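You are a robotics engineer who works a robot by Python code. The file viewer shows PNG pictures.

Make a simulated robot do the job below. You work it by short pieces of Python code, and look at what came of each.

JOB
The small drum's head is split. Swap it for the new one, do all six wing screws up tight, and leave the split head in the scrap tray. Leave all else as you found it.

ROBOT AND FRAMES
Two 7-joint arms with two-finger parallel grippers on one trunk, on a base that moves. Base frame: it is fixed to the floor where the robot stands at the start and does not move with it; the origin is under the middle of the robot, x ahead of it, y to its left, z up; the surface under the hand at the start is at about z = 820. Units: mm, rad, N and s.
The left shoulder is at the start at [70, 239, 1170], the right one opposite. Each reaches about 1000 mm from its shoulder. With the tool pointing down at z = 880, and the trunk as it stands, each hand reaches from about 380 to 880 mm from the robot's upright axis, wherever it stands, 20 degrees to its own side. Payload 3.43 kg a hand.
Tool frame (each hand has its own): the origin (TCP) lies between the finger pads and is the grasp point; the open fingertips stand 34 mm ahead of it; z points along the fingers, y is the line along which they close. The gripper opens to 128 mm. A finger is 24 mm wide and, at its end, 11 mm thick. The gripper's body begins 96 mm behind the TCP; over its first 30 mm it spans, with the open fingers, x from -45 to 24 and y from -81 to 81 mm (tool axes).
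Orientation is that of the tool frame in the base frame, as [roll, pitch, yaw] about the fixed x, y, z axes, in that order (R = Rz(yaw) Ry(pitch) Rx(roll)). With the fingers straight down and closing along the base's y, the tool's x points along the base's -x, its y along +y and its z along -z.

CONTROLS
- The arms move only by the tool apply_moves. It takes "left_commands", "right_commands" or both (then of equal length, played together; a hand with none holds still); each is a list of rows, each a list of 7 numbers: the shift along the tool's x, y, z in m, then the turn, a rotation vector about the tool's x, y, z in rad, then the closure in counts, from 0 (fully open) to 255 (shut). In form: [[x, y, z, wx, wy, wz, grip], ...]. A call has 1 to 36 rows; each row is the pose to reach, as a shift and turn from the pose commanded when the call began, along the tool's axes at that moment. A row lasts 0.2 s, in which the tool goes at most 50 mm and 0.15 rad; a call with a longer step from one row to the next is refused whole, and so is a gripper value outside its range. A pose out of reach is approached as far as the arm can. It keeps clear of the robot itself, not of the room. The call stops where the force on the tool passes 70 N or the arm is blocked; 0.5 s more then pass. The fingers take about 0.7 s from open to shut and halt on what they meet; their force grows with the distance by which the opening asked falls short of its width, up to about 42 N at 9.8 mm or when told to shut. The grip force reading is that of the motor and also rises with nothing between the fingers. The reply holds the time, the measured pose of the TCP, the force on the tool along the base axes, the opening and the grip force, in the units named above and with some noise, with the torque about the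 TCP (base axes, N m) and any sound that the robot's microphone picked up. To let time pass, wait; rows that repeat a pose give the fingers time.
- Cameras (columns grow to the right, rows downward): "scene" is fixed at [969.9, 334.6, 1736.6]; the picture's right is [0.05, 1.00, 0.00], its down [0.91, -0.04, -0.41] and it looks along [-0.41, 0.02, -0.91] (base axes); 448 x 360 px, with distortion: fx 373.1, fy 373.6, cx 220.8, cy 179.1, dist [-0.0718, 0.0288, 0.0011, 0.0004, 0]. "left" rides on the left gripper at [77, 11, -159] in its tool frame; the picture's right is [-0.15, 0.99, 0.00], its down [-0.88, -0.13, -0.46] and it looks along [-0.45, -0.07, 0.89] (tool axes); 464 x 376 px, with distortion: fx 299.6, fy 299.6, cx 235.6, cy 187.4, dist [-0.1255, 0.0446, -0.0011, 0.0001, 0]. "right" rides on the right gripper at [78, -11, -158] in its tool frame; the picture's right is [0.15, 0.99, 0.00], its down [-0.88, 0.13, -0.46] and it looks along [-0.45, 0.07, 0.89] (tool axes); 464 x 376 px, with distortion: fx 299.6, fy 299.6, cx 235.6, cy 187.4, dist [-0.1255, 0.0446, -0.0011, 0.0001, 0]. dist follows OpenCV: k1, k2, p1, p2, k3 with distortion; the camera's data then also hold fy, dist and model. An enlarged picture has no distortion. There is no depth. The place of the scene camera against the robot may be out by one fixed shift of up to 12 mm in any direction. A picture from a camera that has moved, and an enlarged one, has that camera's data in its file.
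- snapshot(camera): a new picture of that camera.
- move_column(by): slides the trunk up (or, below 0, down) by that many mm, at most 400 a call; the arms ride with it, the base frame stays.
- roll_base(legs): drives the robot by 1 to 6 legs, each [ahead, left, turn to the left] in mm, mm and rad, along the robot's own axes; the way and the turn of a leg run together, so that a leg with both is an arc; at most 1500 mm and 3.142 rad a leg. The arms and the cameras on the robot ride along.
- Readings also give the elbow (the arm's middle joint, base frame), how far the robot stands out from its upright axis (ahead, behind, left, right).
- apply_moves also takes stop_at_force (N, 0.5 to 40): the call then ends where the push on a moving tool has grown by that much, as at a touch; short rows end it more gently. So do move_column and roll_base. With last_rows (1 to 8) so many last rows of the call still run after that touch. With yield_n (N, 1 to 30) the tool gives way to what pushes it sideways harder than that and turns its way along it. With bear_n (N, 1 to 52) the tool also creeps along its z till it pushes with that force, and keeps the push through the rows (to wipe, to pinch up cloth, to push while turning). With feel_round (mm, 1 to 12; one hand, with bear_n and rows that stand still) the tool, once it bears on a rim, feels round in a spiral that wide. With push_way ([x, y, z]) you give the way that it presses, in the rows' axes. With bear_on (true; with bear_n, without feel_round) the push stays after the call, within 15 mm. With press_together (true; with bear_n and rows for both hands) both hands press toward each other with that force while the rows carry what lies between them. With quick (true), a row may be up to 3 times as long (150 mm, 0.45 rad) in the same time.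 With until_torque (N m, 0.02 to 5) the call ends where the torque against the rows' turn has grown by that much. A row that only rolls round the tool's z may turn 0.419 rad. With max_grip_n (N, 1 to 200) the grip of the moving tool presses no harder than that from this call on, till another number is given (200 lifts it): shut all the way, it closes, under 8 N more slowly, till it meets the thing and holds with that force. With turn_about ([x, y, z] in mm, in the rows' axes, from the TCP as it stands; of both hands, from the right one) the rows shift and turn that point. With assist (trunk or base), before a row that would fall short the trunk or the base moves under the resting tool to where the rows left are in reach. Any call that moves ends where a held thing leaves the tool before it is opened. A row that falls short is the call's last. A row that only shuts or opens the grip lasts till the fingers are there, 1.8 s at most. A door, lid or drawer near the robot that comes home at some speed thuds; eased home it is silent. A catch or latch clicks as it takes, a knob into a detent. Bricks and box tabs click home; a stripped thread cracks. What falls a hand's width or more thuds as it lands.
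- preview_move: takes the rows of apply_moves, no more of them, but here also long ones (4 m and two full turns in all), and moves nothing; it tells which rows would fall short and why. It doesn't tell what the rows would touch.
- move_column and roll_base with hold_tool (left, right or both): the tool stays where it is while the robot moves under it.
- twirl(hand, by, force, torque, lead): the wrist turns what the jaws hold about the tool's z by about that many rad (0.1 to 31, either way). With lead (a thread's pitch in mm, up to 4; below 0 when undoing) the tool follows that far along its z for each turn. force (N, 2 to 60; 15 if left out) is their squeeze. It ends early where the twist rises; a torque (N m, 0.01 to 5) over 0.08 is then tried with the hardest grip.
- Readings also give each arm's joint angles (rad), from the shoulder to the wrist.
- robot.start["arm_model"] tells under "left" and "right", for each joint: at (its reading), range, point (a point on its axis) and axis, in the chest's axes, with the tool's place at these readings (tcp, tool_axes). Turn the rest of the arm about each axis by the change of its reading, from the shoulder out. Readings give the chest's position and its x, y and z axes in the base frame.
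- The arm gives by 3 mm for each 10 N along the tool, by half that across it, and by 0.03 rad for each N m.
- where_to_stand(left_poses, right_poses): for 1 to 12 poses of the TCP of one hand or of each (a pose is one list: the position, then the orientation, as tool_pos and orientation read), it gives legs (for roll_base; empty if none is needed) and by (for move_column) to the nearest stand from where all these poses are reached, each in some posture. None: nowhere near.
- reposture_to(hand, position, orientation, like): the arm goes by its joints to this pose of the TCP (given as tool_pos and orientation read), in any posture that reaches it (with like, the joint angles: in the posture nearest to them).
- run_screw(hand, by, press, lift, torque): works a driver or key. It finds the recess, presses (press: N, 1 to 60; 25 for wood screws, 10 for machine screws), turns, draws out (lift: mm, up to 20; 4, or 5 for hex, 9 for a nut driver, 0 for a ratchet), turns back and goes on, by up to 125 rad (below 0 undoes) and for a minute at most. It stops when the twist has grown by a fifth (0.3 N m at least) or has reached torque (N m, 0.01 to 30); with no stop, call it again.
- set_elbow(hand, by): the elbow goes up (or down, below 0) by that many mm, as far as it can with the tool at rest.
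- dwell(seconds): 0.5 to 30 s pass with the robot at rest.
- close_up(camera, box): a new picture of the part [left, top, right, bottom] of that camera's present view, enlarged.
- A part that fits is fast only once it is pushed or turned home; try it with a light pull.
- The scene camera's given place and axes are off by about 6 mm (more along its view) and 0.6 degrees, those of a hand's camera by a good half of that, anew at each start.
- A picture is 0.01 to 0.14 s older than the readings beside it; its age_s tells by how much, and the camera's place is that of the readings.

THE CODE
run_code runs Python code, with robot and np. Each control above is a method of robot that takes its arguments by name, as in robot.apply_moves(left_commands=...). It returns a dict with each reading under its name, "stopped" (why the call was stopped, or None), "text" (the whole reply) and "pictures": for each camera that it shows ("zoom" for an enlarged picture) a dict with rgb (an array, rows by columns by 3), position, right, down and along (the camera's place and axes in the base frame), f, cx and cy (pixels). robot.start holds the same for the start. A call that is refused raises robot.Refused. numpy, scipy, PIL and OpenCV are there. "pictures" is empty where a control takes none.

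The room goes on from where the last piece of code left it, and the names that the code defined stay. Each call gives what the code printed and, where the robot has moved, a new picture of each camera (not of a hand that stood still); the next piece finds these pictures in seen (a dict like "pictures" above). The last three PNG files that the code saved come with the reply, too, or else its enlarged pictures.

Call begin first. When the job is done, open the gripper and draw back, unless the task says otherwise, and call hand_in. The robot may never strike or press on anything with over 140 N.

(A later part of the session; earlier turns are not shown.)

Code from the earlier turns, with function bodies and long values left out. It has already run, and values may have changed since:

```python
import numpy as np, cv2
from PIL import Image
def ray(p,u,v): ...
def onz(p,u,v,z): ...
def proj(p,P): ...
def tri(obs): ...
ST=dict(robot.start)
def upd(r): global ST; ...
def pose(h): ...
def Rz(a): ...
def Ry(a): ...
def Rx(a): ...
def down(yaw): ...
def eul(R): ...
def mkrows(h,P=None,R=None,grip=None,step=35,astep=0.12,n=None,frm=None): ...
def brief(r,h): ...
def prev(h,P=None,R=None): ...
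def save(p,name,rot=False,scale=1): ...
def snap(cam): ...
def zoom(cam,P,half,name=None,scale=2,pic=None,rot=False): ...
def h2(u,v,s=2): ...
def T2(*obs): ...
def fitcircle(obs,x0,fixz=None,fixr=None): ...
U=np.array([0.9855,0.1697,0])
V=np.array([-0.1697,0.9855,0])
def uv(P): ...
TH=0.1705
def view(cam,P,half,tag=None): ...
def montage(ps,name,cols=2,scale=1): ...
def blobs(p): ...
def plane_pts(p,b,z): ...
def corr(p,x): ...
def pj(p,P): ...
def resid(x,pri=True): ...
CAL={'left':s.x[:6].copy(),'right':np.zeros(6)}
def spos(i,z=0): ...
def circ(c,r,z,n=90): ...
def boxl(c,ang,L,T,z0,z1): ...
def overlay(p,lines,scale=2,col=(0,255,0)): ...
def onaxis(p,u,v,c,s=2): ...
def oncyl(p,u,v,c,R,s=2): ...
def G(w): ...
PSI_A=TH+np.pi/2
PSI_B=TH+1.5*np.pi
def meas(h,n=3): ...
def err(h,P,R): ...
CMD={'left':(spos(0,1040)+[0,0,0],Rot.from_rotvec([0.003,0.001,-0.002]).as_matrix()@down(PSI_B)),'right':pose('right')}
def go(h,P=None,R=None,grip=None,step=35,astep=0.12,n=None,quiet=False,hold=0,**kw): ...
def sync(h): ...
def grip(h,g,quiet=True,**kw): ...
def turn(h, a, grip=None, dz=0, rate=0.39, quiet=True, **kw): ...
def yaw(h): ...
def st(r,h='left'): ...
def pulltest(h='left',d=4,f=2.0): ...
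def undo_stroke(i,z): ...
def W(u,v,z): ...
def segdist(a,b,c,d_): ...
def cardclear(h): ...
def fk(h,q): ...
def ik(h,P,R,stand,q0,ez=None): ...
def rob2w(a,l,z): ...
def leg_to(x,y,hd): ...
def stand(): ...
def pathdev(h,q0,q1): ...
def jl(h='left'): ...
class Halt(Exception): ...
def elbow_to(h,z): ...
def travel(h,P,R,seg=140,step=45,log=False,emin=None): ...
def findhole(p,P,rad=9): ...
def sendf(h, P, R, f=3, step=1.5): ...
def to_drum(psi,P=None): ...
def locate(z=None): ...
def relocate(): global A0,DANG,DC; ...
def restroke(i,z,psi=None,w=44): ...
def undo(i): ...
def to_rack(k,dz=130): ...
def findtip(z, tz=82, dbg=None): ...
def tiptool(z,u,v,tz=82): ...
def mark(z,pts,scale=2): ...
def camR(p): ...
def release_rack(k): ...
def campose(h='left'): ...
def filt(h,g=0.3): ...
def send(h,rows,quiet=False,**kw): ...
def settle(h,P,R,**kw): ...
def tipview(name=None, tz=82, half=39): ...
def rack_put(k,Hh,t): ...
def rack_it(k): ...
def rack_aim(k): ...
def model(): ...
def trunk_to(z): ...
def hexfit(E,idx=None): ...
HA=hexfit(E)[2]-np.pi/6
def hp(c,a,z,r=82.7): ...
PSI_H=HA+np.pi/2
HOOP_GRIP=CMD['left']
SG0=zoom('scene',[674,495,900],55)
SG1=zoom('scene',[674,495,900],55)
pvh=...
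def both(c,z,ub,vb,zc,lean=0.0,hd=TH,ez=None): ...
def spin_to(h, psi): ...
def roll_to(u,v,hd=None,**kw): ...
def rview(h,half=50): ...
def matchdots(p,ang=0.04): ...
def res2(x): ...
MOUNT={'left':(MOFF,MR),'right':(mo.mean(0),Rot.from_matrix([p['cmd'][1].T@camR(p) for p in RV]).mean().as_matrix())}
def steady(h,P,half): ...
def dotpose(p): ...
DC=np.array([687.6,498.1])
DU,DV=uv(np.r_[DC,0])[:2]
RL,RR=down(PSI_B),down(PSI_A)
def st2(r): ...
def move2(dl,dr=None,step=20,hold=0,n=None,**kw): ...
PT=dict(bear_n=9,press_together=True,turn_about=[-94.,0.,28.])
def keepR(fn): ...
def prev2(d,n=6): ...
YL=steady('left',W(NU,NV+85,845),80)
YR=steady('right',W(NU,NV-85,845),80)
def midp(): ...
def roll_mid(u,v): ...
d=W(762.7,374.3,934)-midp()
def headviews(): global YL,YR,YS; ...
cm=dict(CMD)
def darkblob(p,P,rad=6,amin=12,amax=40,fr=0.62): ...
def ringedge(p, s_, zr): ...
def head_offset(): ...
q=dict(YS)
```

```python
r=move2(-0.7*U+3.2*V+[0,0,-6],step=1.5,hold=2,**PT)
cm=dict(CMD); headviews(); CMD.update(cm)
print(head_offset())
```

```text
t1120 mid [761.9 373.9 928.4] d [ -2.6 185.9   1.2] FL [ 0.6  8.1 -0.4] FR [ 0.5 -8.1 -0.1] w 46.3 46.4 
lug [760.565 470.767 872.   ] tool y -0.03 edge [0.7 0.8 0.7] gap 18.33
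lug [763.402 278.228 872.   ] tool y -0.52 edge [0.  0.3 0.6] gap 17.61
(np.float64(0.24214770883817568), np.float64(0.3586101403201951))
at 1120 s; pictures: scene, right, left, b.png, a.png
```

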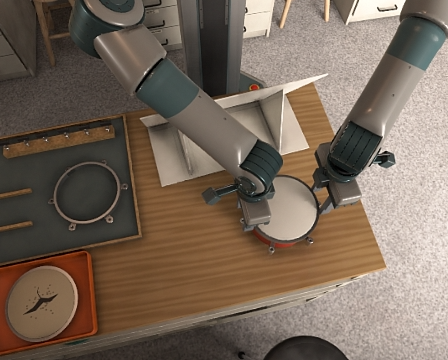

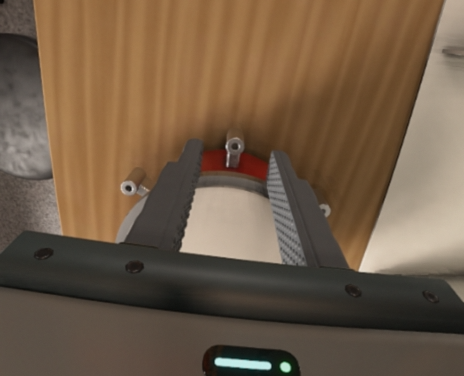

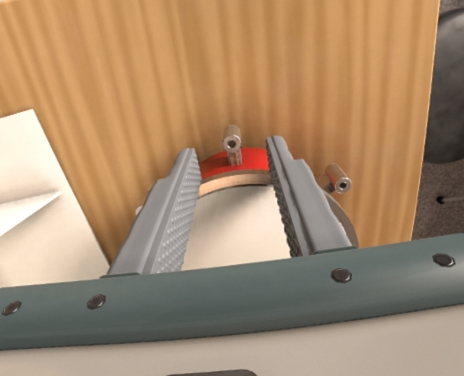

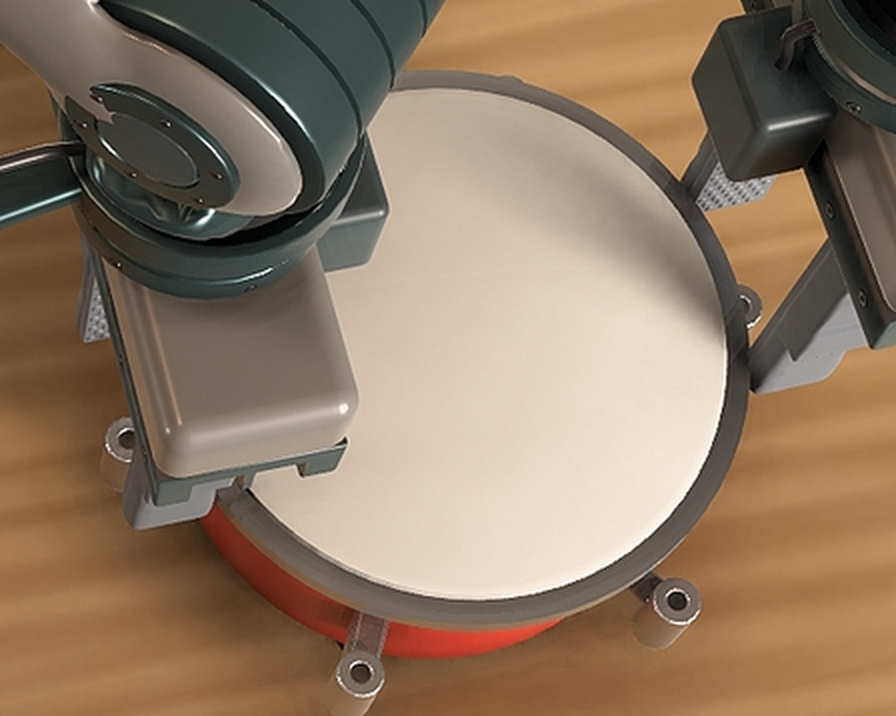

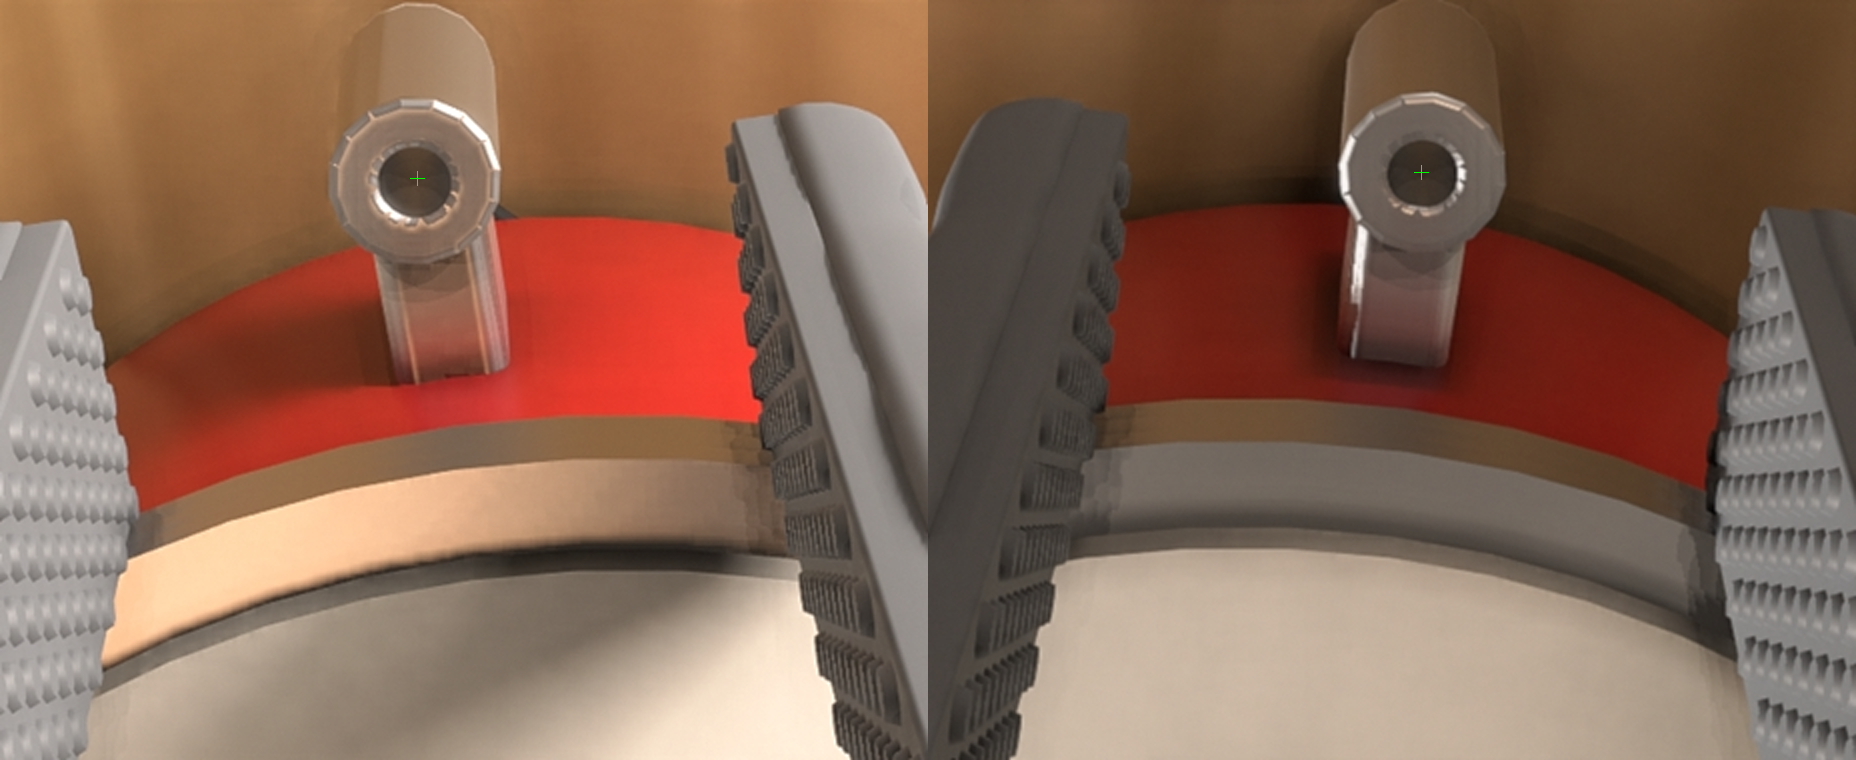

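```python
for k,dz in enumerate([-3,-2.5,-2.5,-2,-2,-1.5,-1]):
    r=move2((0.2*U+0.3*V if k==0 else 0*U)+[0,0,dz],step=1,hold=2,**PT)
    if r['left_contact_force'][2]+r['right_contact_force'][2]>3: break
cm=dict(CMD); headviews(); CMD.update(cm)
print(head_offset())
```

```text
t1122 mid [761.7 374.4 925.3] d [  0.3 186.2   1.6] FL [0.5 9.  0.5] FR [-0.1 -8.5 -0.1] w 46.3 46.4 
t1123 mid [761.2 373.8 923.2] d [ -1.3 185.3   0.1] FL [-0.   9.1 -0.6] FR [-0.6 -9.2 -0.7] w 46.3 46.4 
t1124 mid [763.7 373.4 921.2] d [ -0.5 185.4   0.1] FL [-0.6  9.2 -0.6] FR [ 0.3 -9.5  0. ] w 46.3 46.4 
t1125 mid [762.9 373.8 918.8] d [ -1.7 185.8   0.5] FL [-0.2  9.4 -0.1] FR [-0.3 -9.1  0. ] w 46.3 46.4 
t1126 mid [762.3 373.8 915.7] d [ -1.4 186.3   0.6] FL [-0.   9.2 -0.2] FR [ 0.2 -8.9  0.4] w 46.3 46.4 
t1127 mid [762.5 374.  915.4] d [  0.5 186.1  -2.1] FL [ 0.1  9.8 -1. ] FR [-0.1 -9.4  0.4] w 46.3 46.4 
t1128 mid [762.5 374.  915.2] d [  0.4 186.1  -1.8] FL [0.9 9.7 1.5] FR [-1.3 -9.2  0.5] w 46.3 46.4 
lug [762.62  470.737 872.   ] tool y -0.12 edge [1.2 1.5 1.7] gap 17.46
lug [762.234 278.503 872.   ] tool y -0.07 edge [-0.4 -0.3 -0.3] gap 17.97
(np.float64(-0.02155601332626593), np.float64(-0.2558722695912081))
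at 1128 s; pictures: scene, right, left, b.png, a.png
```

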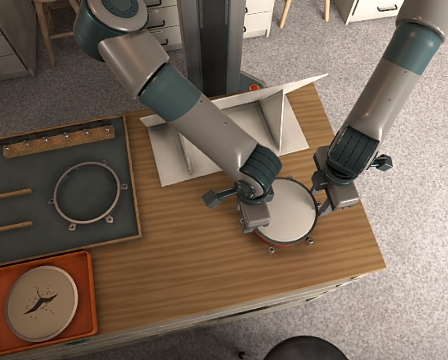

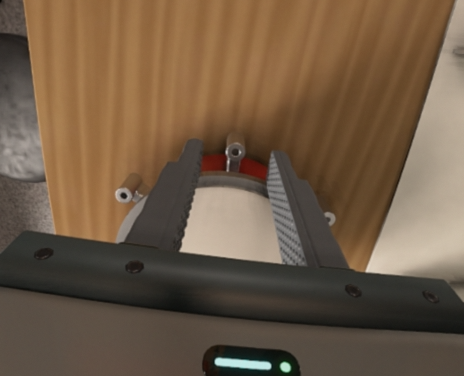

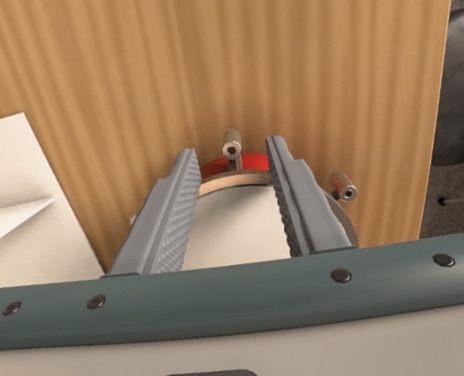

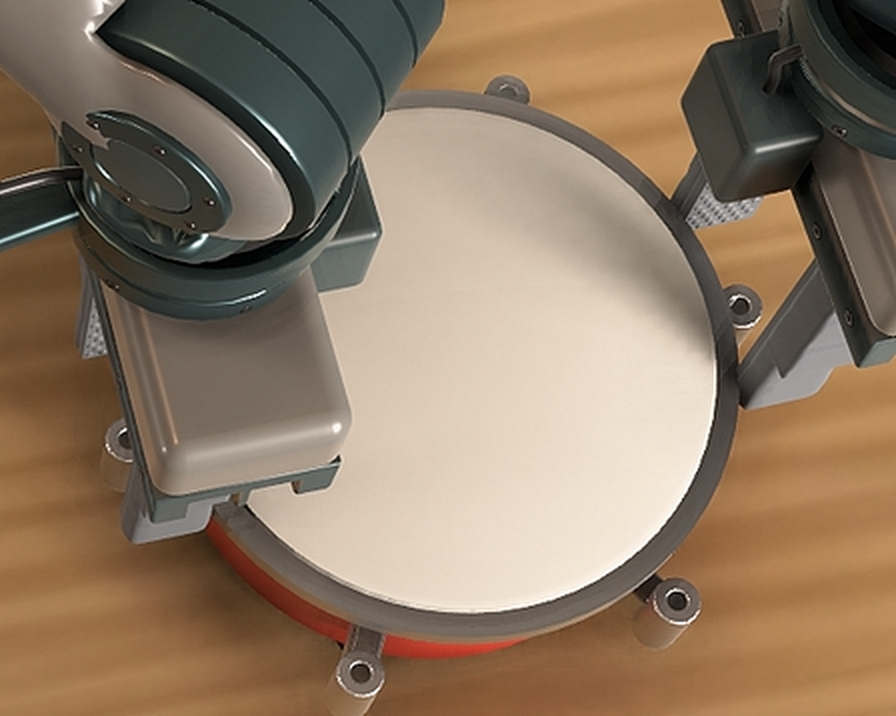

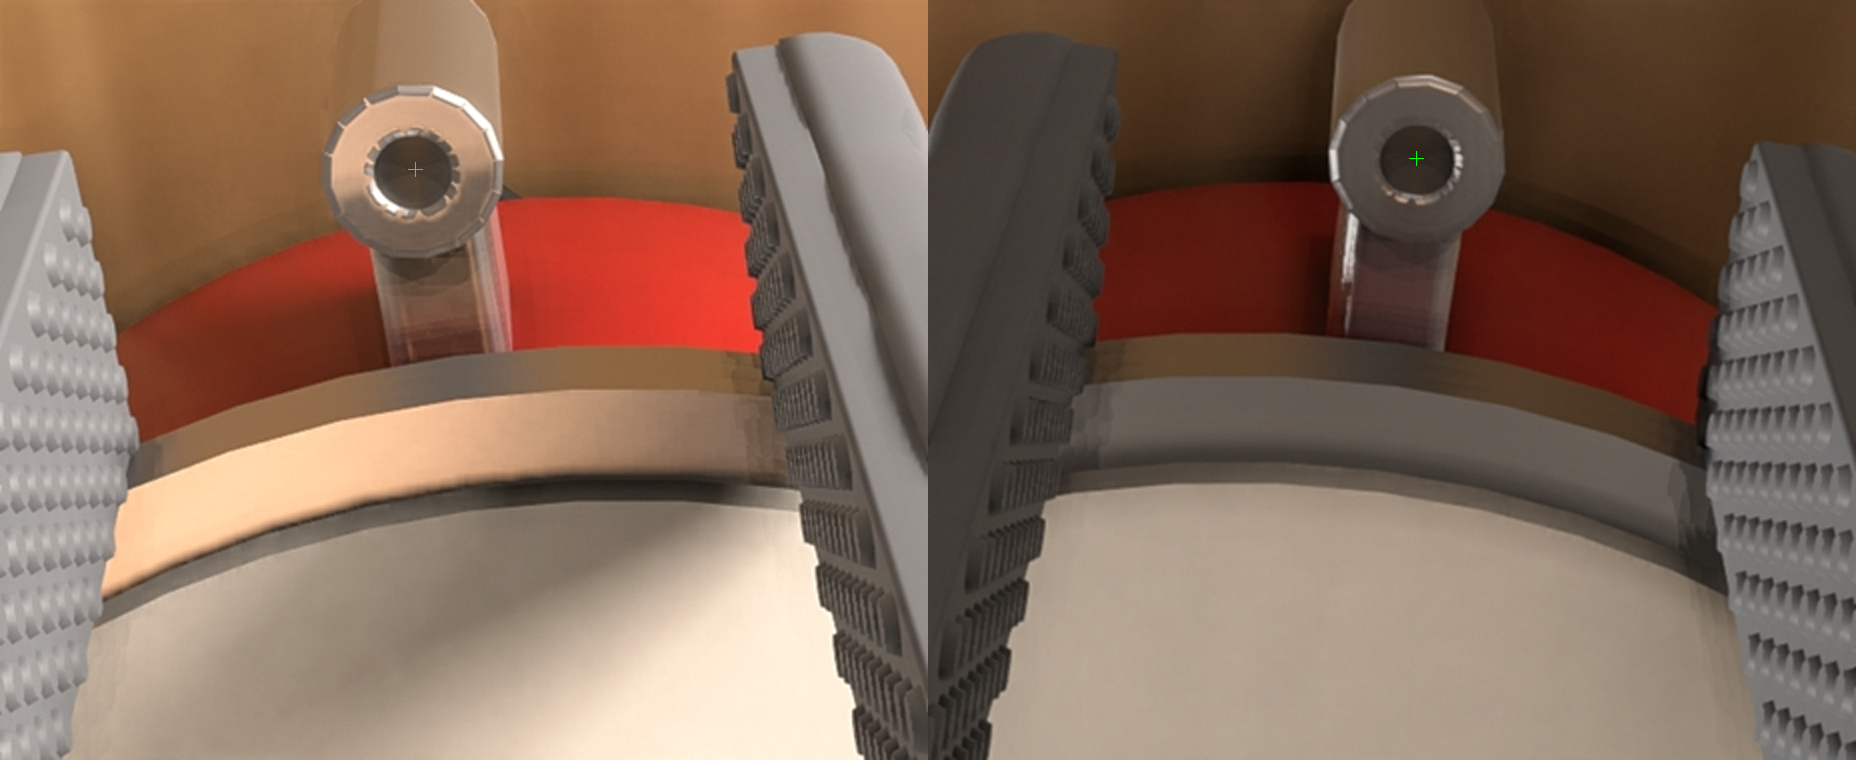

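```python
r=move2(np.array([0,0,-0.8]),step=1,hold=2,**PT)
r=move2(7*V,-7*V,step=1,hold=1)
r=move2(np.array([0,0,85.])+8*V,np.array([0,0,85.])-8*V,step=10); sync('left'); sync('right')
for h,s_,R_ in (('left',1,RL),('right',-1,RR)):
    go(h,W(DU,DV+s_*110,1000),R_,grip=0,quiet=True)
    for _ in range(3): go(h,W(DU,DV+s_*110,1000),R_,quiet=True)
YL=steady('left',W(DU,DV+50,880),100); YR=steady('right',W(DU,DV-50,880),100)
montage([overlay(p,[circ(DC,86,894),circ(DC,77.8,897)]) for p in (YL,YR)],'a.png')
```

```text
t1129 mid [762.5 374.  915.2] d [  0.2 186.2  -1.7] FL [1.3 8.8 2.5] FR [ -1.4 -10.    2.6] w 46.3 46.4 
t1132 mid [761.6 374.7 913.5] d [ -0.7 192.7  -0.2] FL [-0.2 -0.5  0.3] FR [ 0.  -0.4 -0.5] w 46.2 46.6 
t1134 mid [761.  375.1 998.4] d [ -0.1 207.    0.1] FL [0.3 0.  0.2] FR [ 0.2 -0.2  0. ] w 46.2 46.6
at 1138 s; pictures: scene, right, left, a.png
```

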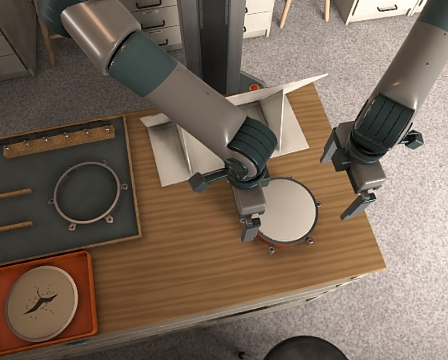

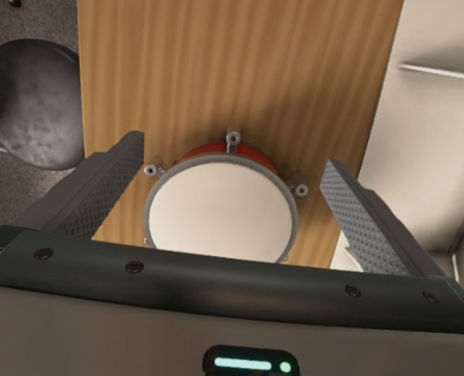

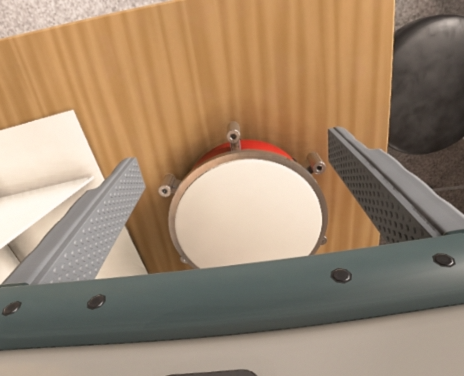

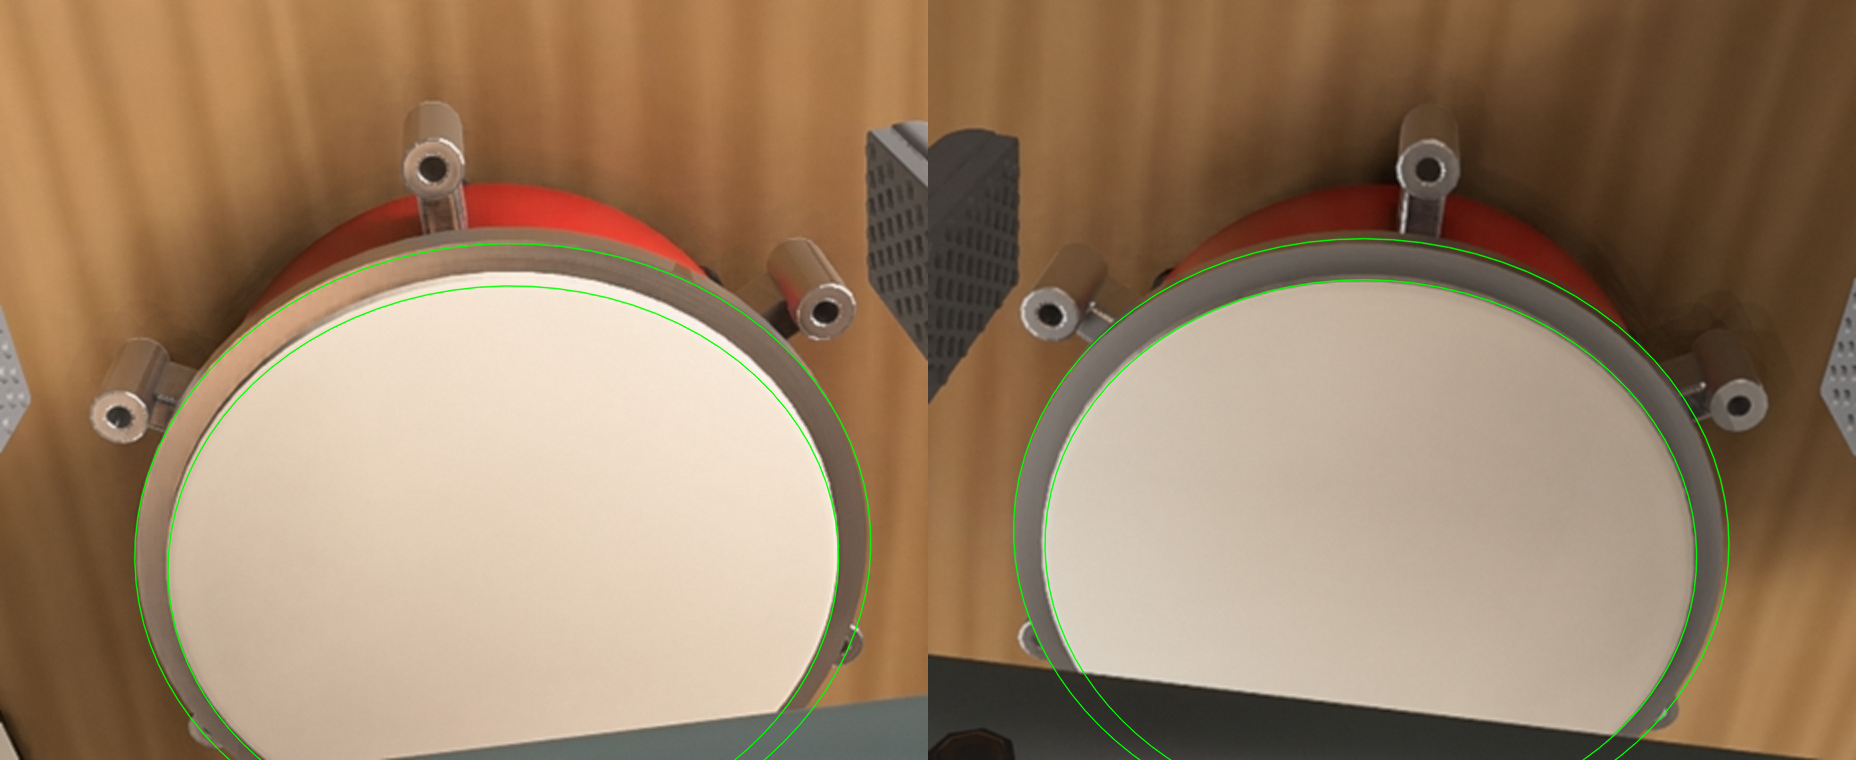

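```python
r=move2(np.array([0,0,170.])+100*V-40*U,np.array([0,0,170.])-100*V-40*U,step=30)
trunk_to(1395); jl(); jl('right')
assert min(pose('left')[0][2],pose('right')[0][2])>1190
roll_to(14,137)
r=upd(robot.roll_base(legs=[[0.,0.,float(-0.262-ST['robot x, y, heading'][2])]])); sync('left'); sync('right'); print(r['robot x, y, heading'],r['stopped'])
hd=ST['robot x, y, heading'][2]
spin_to('right',-0.3)
for P in (rob2w(520,-330,1240),rob2w(350,-480,1250)):
    go('right',P,down(hd-0.3),quiet=True); jl('right')
spin_to('left',PSI_H-hd); jl()
```

```text
t1140 mid [ 721.4  374.  1169. ] d [ -0.9 420.3   0.1] FL [ 0.1  0.1 -0.2] FR [-0.1  0.   0.1] w 128.3 128.2 
[612.1, 697.4, 1222.6] elb [318.2, 863.9, 1529.8] [1.967, 0.51, -2.08, 1.435, -1.182, 1.323, 2.361] chest 1394.3 [496, 418, 236]
[683.1, 282.9, 1222.9] elb [461.7, 25.3, 1518.9] [1.937, 0.52, -2.028, 1.429, -1.218, 1.361, 2.365] chest 1394.3 [459, 397, 209]
base [ 11.909 135.749] 0.166 None
[-9.6, 137.3, -0.258] None
[409.4, -316.5, 1239.7] elb [131.2, -513.2, 1458.8] [1.834, 1.045, -1.686, 2.035, -1.405, 1.607, -1.85] chest 1398.4 [698, 655, 549]
[205.3, -416.1, 1249.5] elb [-99.6, -527.3, 1399.7] [1.89, 1.616, -1.569, 2.307, -1.365, 1.813, -2.129] chest 1394.0 [698, 802, 715]
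[713.9, 162.1, 1224.4] elb [525.1, 449.2, 1484.6] [1.815, 0.557, -1.817, 1.428, -1.353, 1.48, -0.3] chest 1398.4 [381, 398, 224]
at 1155 s; pictures: scene, right, left
```

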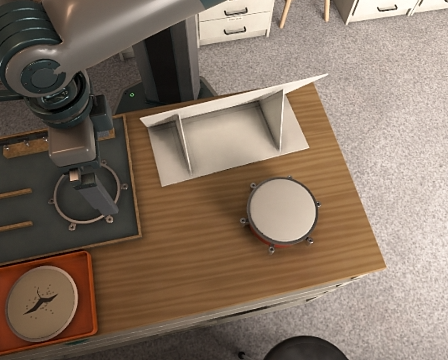

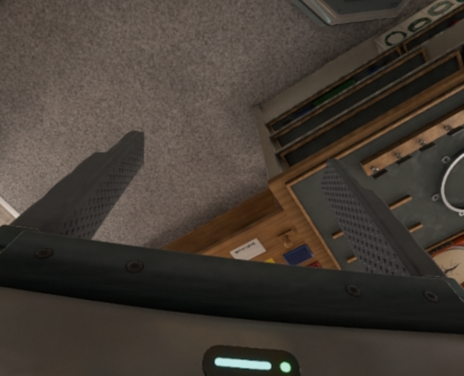

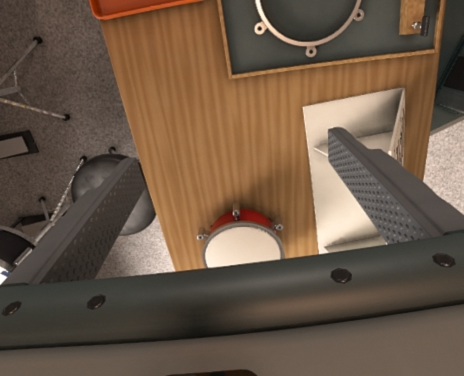

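```python
RH=down(PSI_H)
travel('left',W(700,-60,1100),RH,emin=1320); grip('left',G(26))
travel('left',W(675,-95,1000),RH,emin=1330); jl()
for _ in range(3): go('left',W(675,-95,1000),RH,quiet=True)
pv=steady('left',W(592,-95,835),200)
def eardark(p,P,rad=8):
    c=proj(p,P)[0]; s=p['f']/((P-p['position'])@p['along']); R=int(rad*s)+1
    im=np.asarray(p['rgb']).astype(float).mean(2); yy,xx=np.mgrid[:im.shape[0],:im.shape[1]]
    k=int(9*s)+1; Y,X=np.mgrid[-k:k+1,-k:k+1]; rr=np.hypot(X,Y)/s
    a=(rr>4.2)&(rr<8); b=rr<3.5; T=a/a.sum()-b/b.sum()
    f=cv2.filter2D(np.log(im+20),-1,T); f[np.hypot(xx-c[0],yy-c[1])>R]=-9
    y,x=np.unravel_index(np.argmax(f),f.shape); w=np.clip(f-0.85*f[y,x],0,None)
    return (w*xx).sum()/w.sum(),(w*yy).sum()/w.sum()
hc0=W(675-82.7,-95,0)
ea=[eardark(pv,hp(hc0,HA+np.pi/6+k*np.pi/3,833,96.2)) for k in range(6)]
print(hexfit(np.array([onz(pv,*e,834)[:2] for e in ea])),hc0,HA+np.pi/6)
print(hexfit(np.array([onz(pvh,*eardark(pvh,hp(hc0,HA+np.pi/6+k*np.pi/3,833,96.2)),834)[:2] for k in range(6)])))
Image.fromarray(mark(pv,ea)).save('a.png')
```

```text
[681.6, 20.8, 1001.2] elb [543.4, 308.8, 1353.0] [1.508, 0.234, -1.913, 1.215, -1.506, 1.215, -0.164] chest 1391.8 [268, 222, 224]
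(array([600.885,   7.527]), np.float64(95.78259901647426), np.float64(0.6951628361469396), array([0.055, 0.216, 0.135, 0.14 , 0.113, 0.068])) [599.833   6.891   0.   ] 0.6962898254113604
(array([603.209,   6.811]), np.float64(95.77708942291449), np.float64(0.6996207193351129), array([0.171, 0.201, 0.087, 0.063, 0.079, 0.119]))
at 1162 s; pictures: scene, left, a.png
```

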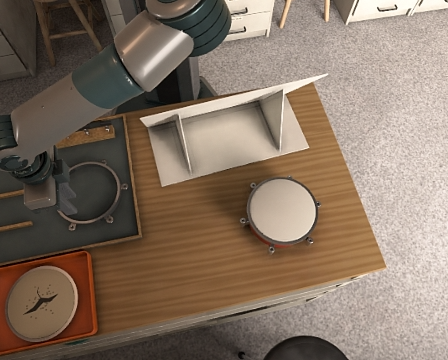

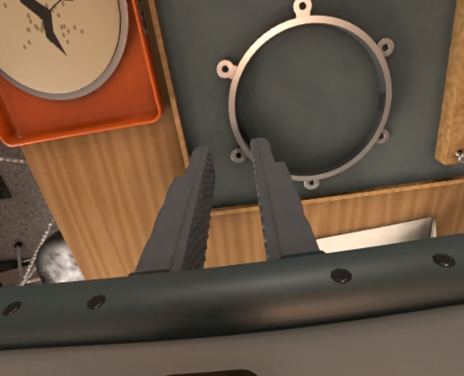

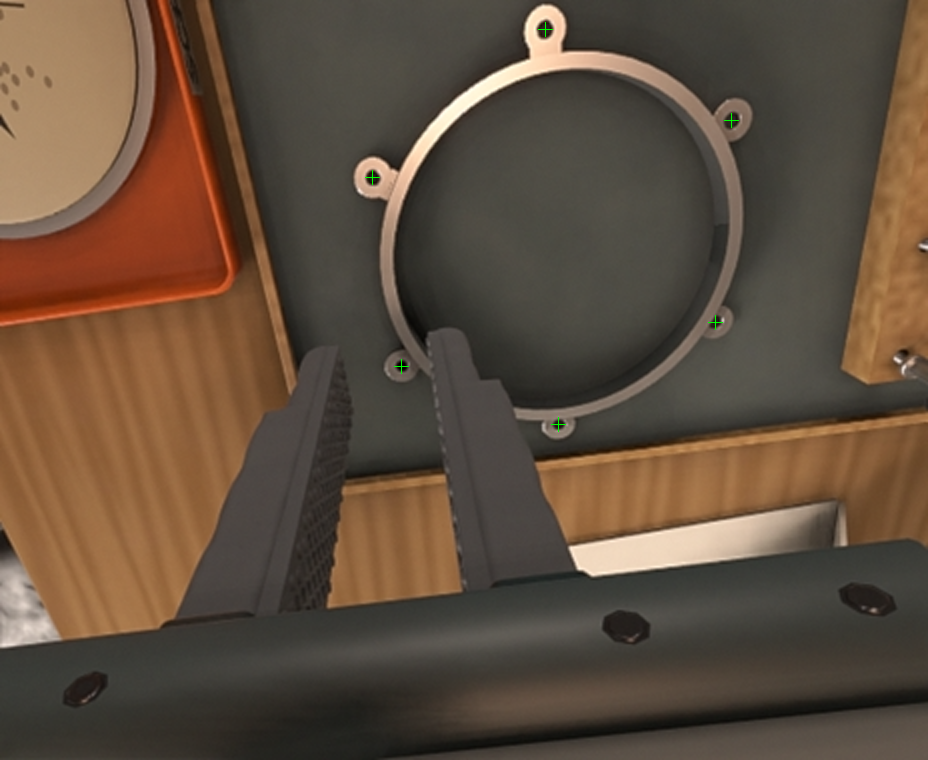

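```python
Pg=hp(np.array([600.9,7.3]),HA,869.0)
elbow_to('left',1385)
go('left',Pg+[0,0,35],RH,step=20,quiet=True); jl()
r=sendf('left',Pg,RH,f=3,step=2); st(r); jl()
if r['stopped']: raise Halt('touch')
r=grip('left',255); st(r)
ZHG=pose('left')[0][2]
r=sendf('left',Pg+[0,0,30],RH,f=6,step=3); st(r)
go('left',W(675,-95,1005),RH,step=20,quiet=True)
for P in (W(770,-40,1010),W(815,130,1010),np.r_[HOOP_GRIP[0][:2],1010]):
    travel('left',P,RH,step=25,emin=1310); jl()
go('left',np.r_[HOOP_GRIP[0][:2],952],RH,step=10,quiet=True)
for _ in range(3): go('left',np.r_[HOOP_GRIP[0][:2],950],RH,quiet=True)
ZA=steady('left',spos(5,890),39); ZB=steady('left',spos(4,890),39); YS=zoom('scene',[674,495,890],55)
montage([ZA,ZB],'a.png',scale=2); save(YS,'b.png',scale=2); print(HOOP_GRIP[0],ZHG)
```

```text
[682.5, 22.5, 903.5] elb [532.8, 275.4, 1313.6] [1.424, 0.141, -2.11, 1.04, -1.403, 1.011, -0.253] chest 1395.0 [227, 161, 223]
  t1169 yaw 1.741 [681.5, 20.8, 868.8] F [0.1, 0.4, 0.2] T [-0.02, 0.01, 0.02] w 26.3 elb 1287.5  []
[681.5, 20.8, 868.8] elb [525.0, 264.0, 1287.5] [1.358, 0.112, -2.108, 0.948, -1.41, 0.986, -0.297] chest 1395.0 [201, 136, 223]
  t1170 yaw 1.743 [681.5, 21.2, 868.6] F [-0.4, -0.3, -0.6] T [-0.07, -0.02, 0.02] w 4.0 elb 1287.5  []
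  t1172 yaw 1.740 [682.6, 20.8, 896.8] F [0.5, 1.1, -0.7] T [0.05, -0.1, -0.01] w 4.0 elb 1310.4  []
[765.0, 90.7, 1009.8] elb [543.6, 323.3, 1371.2] [1.546, 0.257, -2.033, 0.958, -1.314, 1.178, -0.48] chest 1395.5 [286, 249, 248]
[781.4, 267.0, 1010.1] elb [533.3, 455.1, 1388.1] [1.597, 0.567, -2.1, 1.131, -1.316, 1.121, -0.639] chest 1394.4 [302, 276, 252]
[769.4, 512.8, 1011.2] elb [470.2, 598.7, 1384.1] [1.597, 0.937, -2.096, 1.119, -1.318, 1.124, -1.019] chest 1394.3 [298, 276, 295]
[769.199 511.374 933.59 ] 868.6
at 1186 s; pictures: scene, left, a.png, b.png
```

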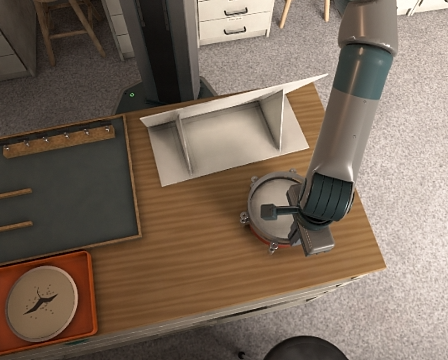

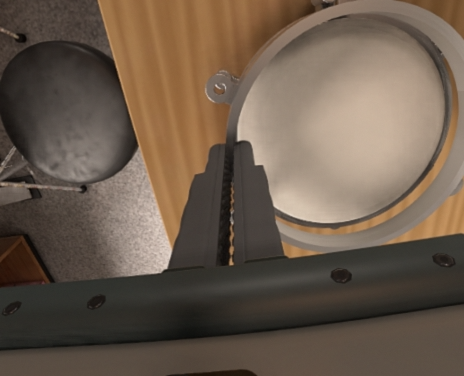

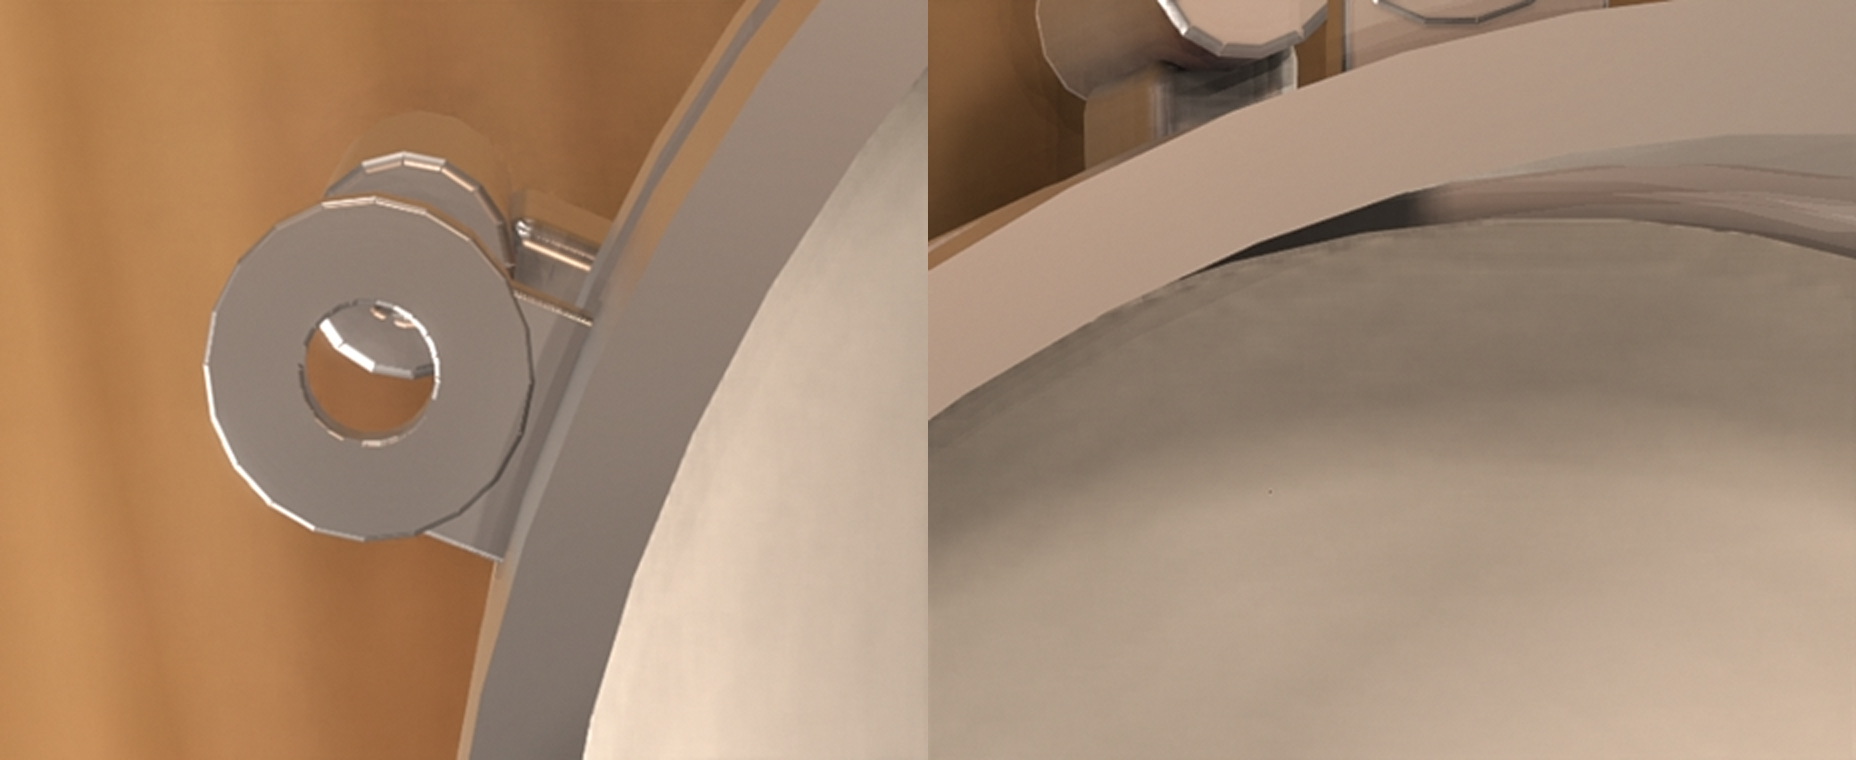

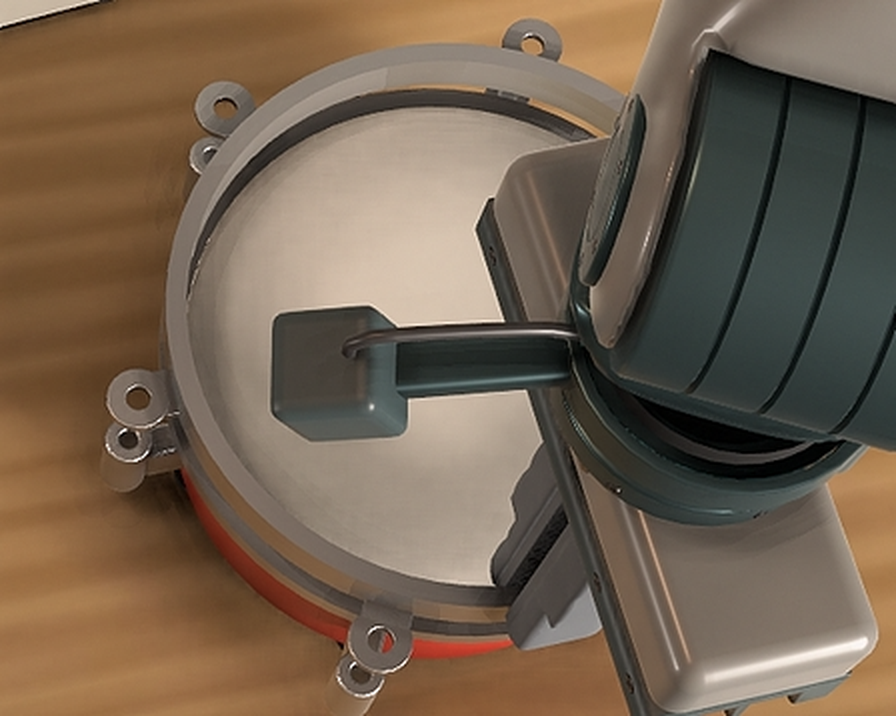

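```python
def scn(p):
    q=dict(p); q['position']=p['position']+np.array([13.8,2.6,-3.0]); return q
dzh=CMD['left'][0][2]-931.8
print('hand cam ear5-lug5',onz(ZA,*h2(370,371),896+dzh)-onz(ZA,*h2(408,266),872))
q=scn(YS)
Ee=np.array([onz(q,*h2(u,v),894+dzh)[:2] for u,v in [(532,45),(224,108),(137,398),(379,638)]])
Ll=np.array([onz(q,*h2(u,v),870)[:2] for u,v in [(508,93),(208,155),(127,439),(360,672),(676,600),(743,305)]])
print(hexfit(Ee,[2,3,4,5]),hexfit(Ll,[2,3,4,5,0,1])); print(Ee-Ll[:4])
# reference: same measure on the hoop before it was lifted and after 30 mm of lift
for p,off,dz,es,ls in [(SG0,(0,564),0,[(394,620),(165,666),(101,881),(279,1061)],None),(SG1,(696,564),30,[(1101,591),(869,639),(802,859),(987,1044)],[(1076,636),(853,686),(792,899),(966,1076)])]:
    q=scn(p); E0=np.array([onz(q,*h2(u-off[0],v-off[1],1.5),894+dz)[:2] for u,v in es]); print(dz,hexfit(E0,[2,3,4,5]))
    if ls: print(E0-np.array([onz(q,*h2(u-off[0],v-off[1],1.5),870)[:2] for u,v in ls]))
```

```text
hand cam ear5-lug5 [ 0.614  0.146 41.93 ]
(array([687.576, 498.368]), np.float64(95.80201646952854), np.float64(0.6991930104094769), array([0.325, 0.26 , 0.212, 0.307])) (array([685.588, 498.521]), np.float64(97.04276101614721), np.float64(0.7012817720659585), array([0.133, 0.759, 0.33 , 0.383, 0.503, 0.642]))
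[[ 3.318 -0.217]
 [ 2.976  1.288]
 [ 1.476  0.527]
 [ 0.78  -0.002]]
0 (array([686.989, 499.253]), np.float64(96.50650007584741), np.float64(0.6965765152842096), array([0.323, 0.457, 0.217, 0.152]))
30 (array([688.238, 499.176]), np.float64(96.13912432905612), np.float64(0.7000463030823649), array([0.291, 0.212, 0.345, 0.349]))
[[5.237 0.236]
 [3.396 1.809]
 [1.953 0.737]
 [1.477 0.821]]
at 1186 s; pictures: none, as the robot has not moved
```

```python
p0,R0=CMD['left']; Pt=p0+[-0.7,-0.2,0]
sendf('left',Pt+[0,0,-6],R0,f=3,step=1.5)
r=sendf('left',np.r_[Pt[:2],928],R0,f=4,step=0.7); st(r)
ZA=steady('left',spos(5,890),39); YS=zoom('scene',[674,495,890],55)
save(ZA,'a.png',scale=2); save(YS,'b.png',scale=2)
```

```text
t1192 yaw 1.743 [768.8, 509.6, 933.2] F [-0.2, 0.2, 0.8] T [0.0, -0.04, 0.01] w 4.0 elb 1336.1 stopped in row 22 (left hand): the force on the tool changed []
at 1192 s; pictures: scene, left, a.png, b.png
```

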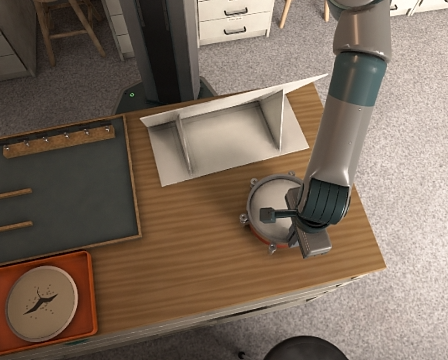

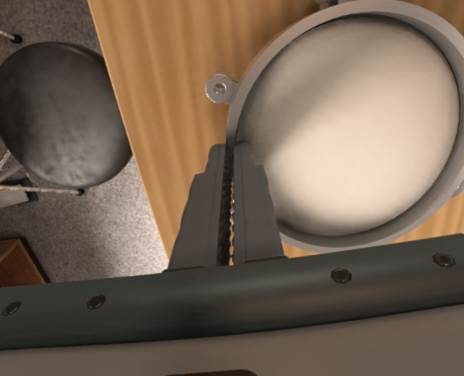

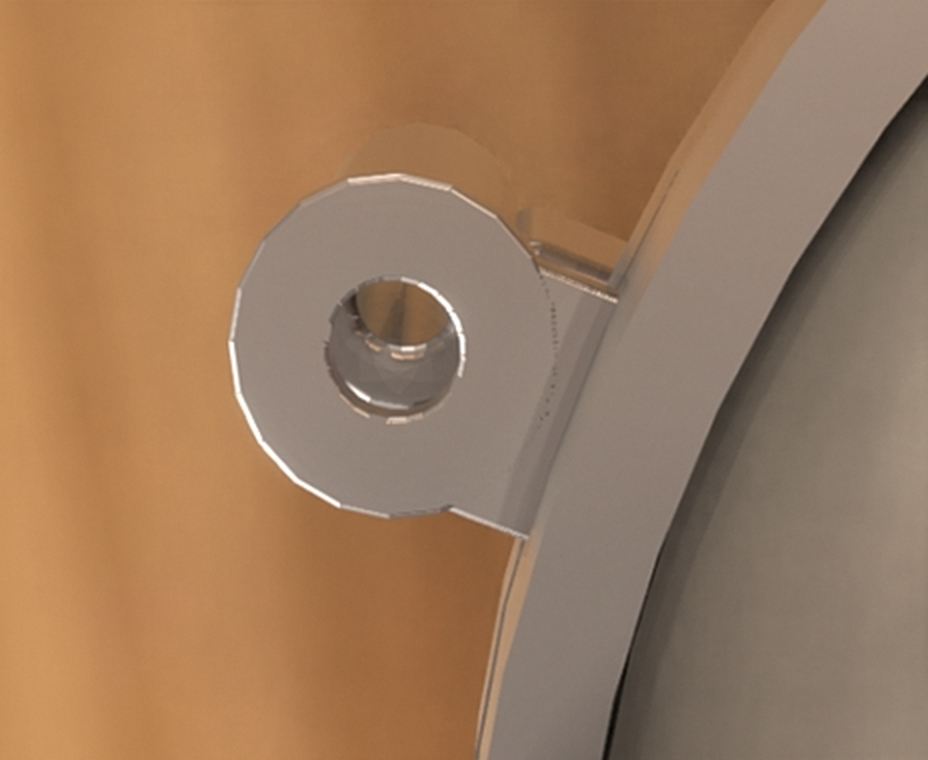

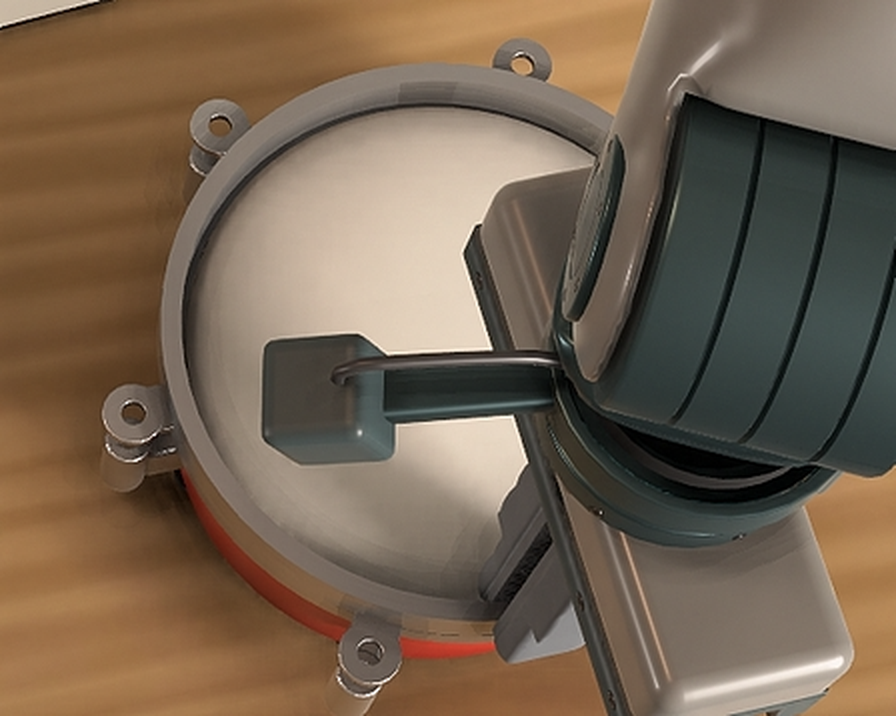

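```python
grip('left',G(22))
p0,R0=CMD['left']; go('left',p0+[0,0,50],R0,step=10,quiet=True)
A0=0.699
def over(i,psi,z=985):
    R=down(psi); cam=R@(MOUNT['left'][0]+MOUNT['left'][1]@CAL['left'][:3]); P=spos(i,z)-cam*[1,1,0]
    travel('left',P,R,emin=1310); go('left',P,R,quiet=True)
    return steady('left',spos(i,896),39)
OV={}
for i,psi in [(5,TH+np.pi),(0,TH+np.pi),(1,PSI_B),(2,PSI_B+0.6),(3,PSI_A-0.6),(4,PSI_A)]:
    if i==2: psi=PSI_B
    if i==3: psi=PSI_A
    cur=np.arctan2(-CMD['left'][1][0,1],CMD['left'][1][1,1])%(2*np.pi)
    if abs(psi-cur)>2: travel('left',np.r_[DC,985],CMD['left'][1]); turn('left',psi-cur)
    OV[i]=over(i,psi); jl()
def crop(p,P,h=70):
    c=proj(p,P)[0].astype(int); im=np.pad(np.asarray(p['rgb']),((h,h),(h,h),(0,0))); return im[c[1]:c[1]+2*h,c[0]:c[0]+2*h]
montage([crop(OV[i],spos(i,896),90) for i in range(6)],'a.png',cols=3,scale=2.5)
```

```text
[701.1, 464.6, 985.5] elb [447.3, 624.8, 1387.1] [1.627, 1.011, -2.149, 1.463, -1.475, 1.042, 0.848] chest 1391.5 [301, 240, 217]
[684.5, 558.9, 983.0] elb [409.7, 668.1, 1385.9] [1.604, 1.152, -2.135, 1.412, -1.466, 1.044, 0.656] chest 1398.0 [309, 235, 223]
[671.8, 516.6, 984.9] elb [411.8, 663.3, 1386.9] [1.595, 1.136, -2.103, 1.515, -1.524, 1.065, 2.356] chest 1398.0 [309, 228, 202]
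[597.5, 454.4, 984.8] elb [401.7, 670.4, 1388.7] [1.628, 1.176, -2.145, 1.845, -1.703, 1.063, 2.697] chest 1396.5 [313, 176, 114]
[614.9, 514.4, 983.4] elb [372.1, 697.9, 1382.0] [1.621, 1.253, -2.108, 1.74, -1.644, 1.086, -0.646] chest 1388.7 [319, 195, 145]
[704.3, 479.8, 985.4] elb [436.0, 632.4, 1376.6] [1.555, 1.042, -2.039, 1.431, -1.508, 1.091, -0.77] chest 1394.4 [292, 238, 225]
at 1213 s; pictures: scene, left, a.png
```

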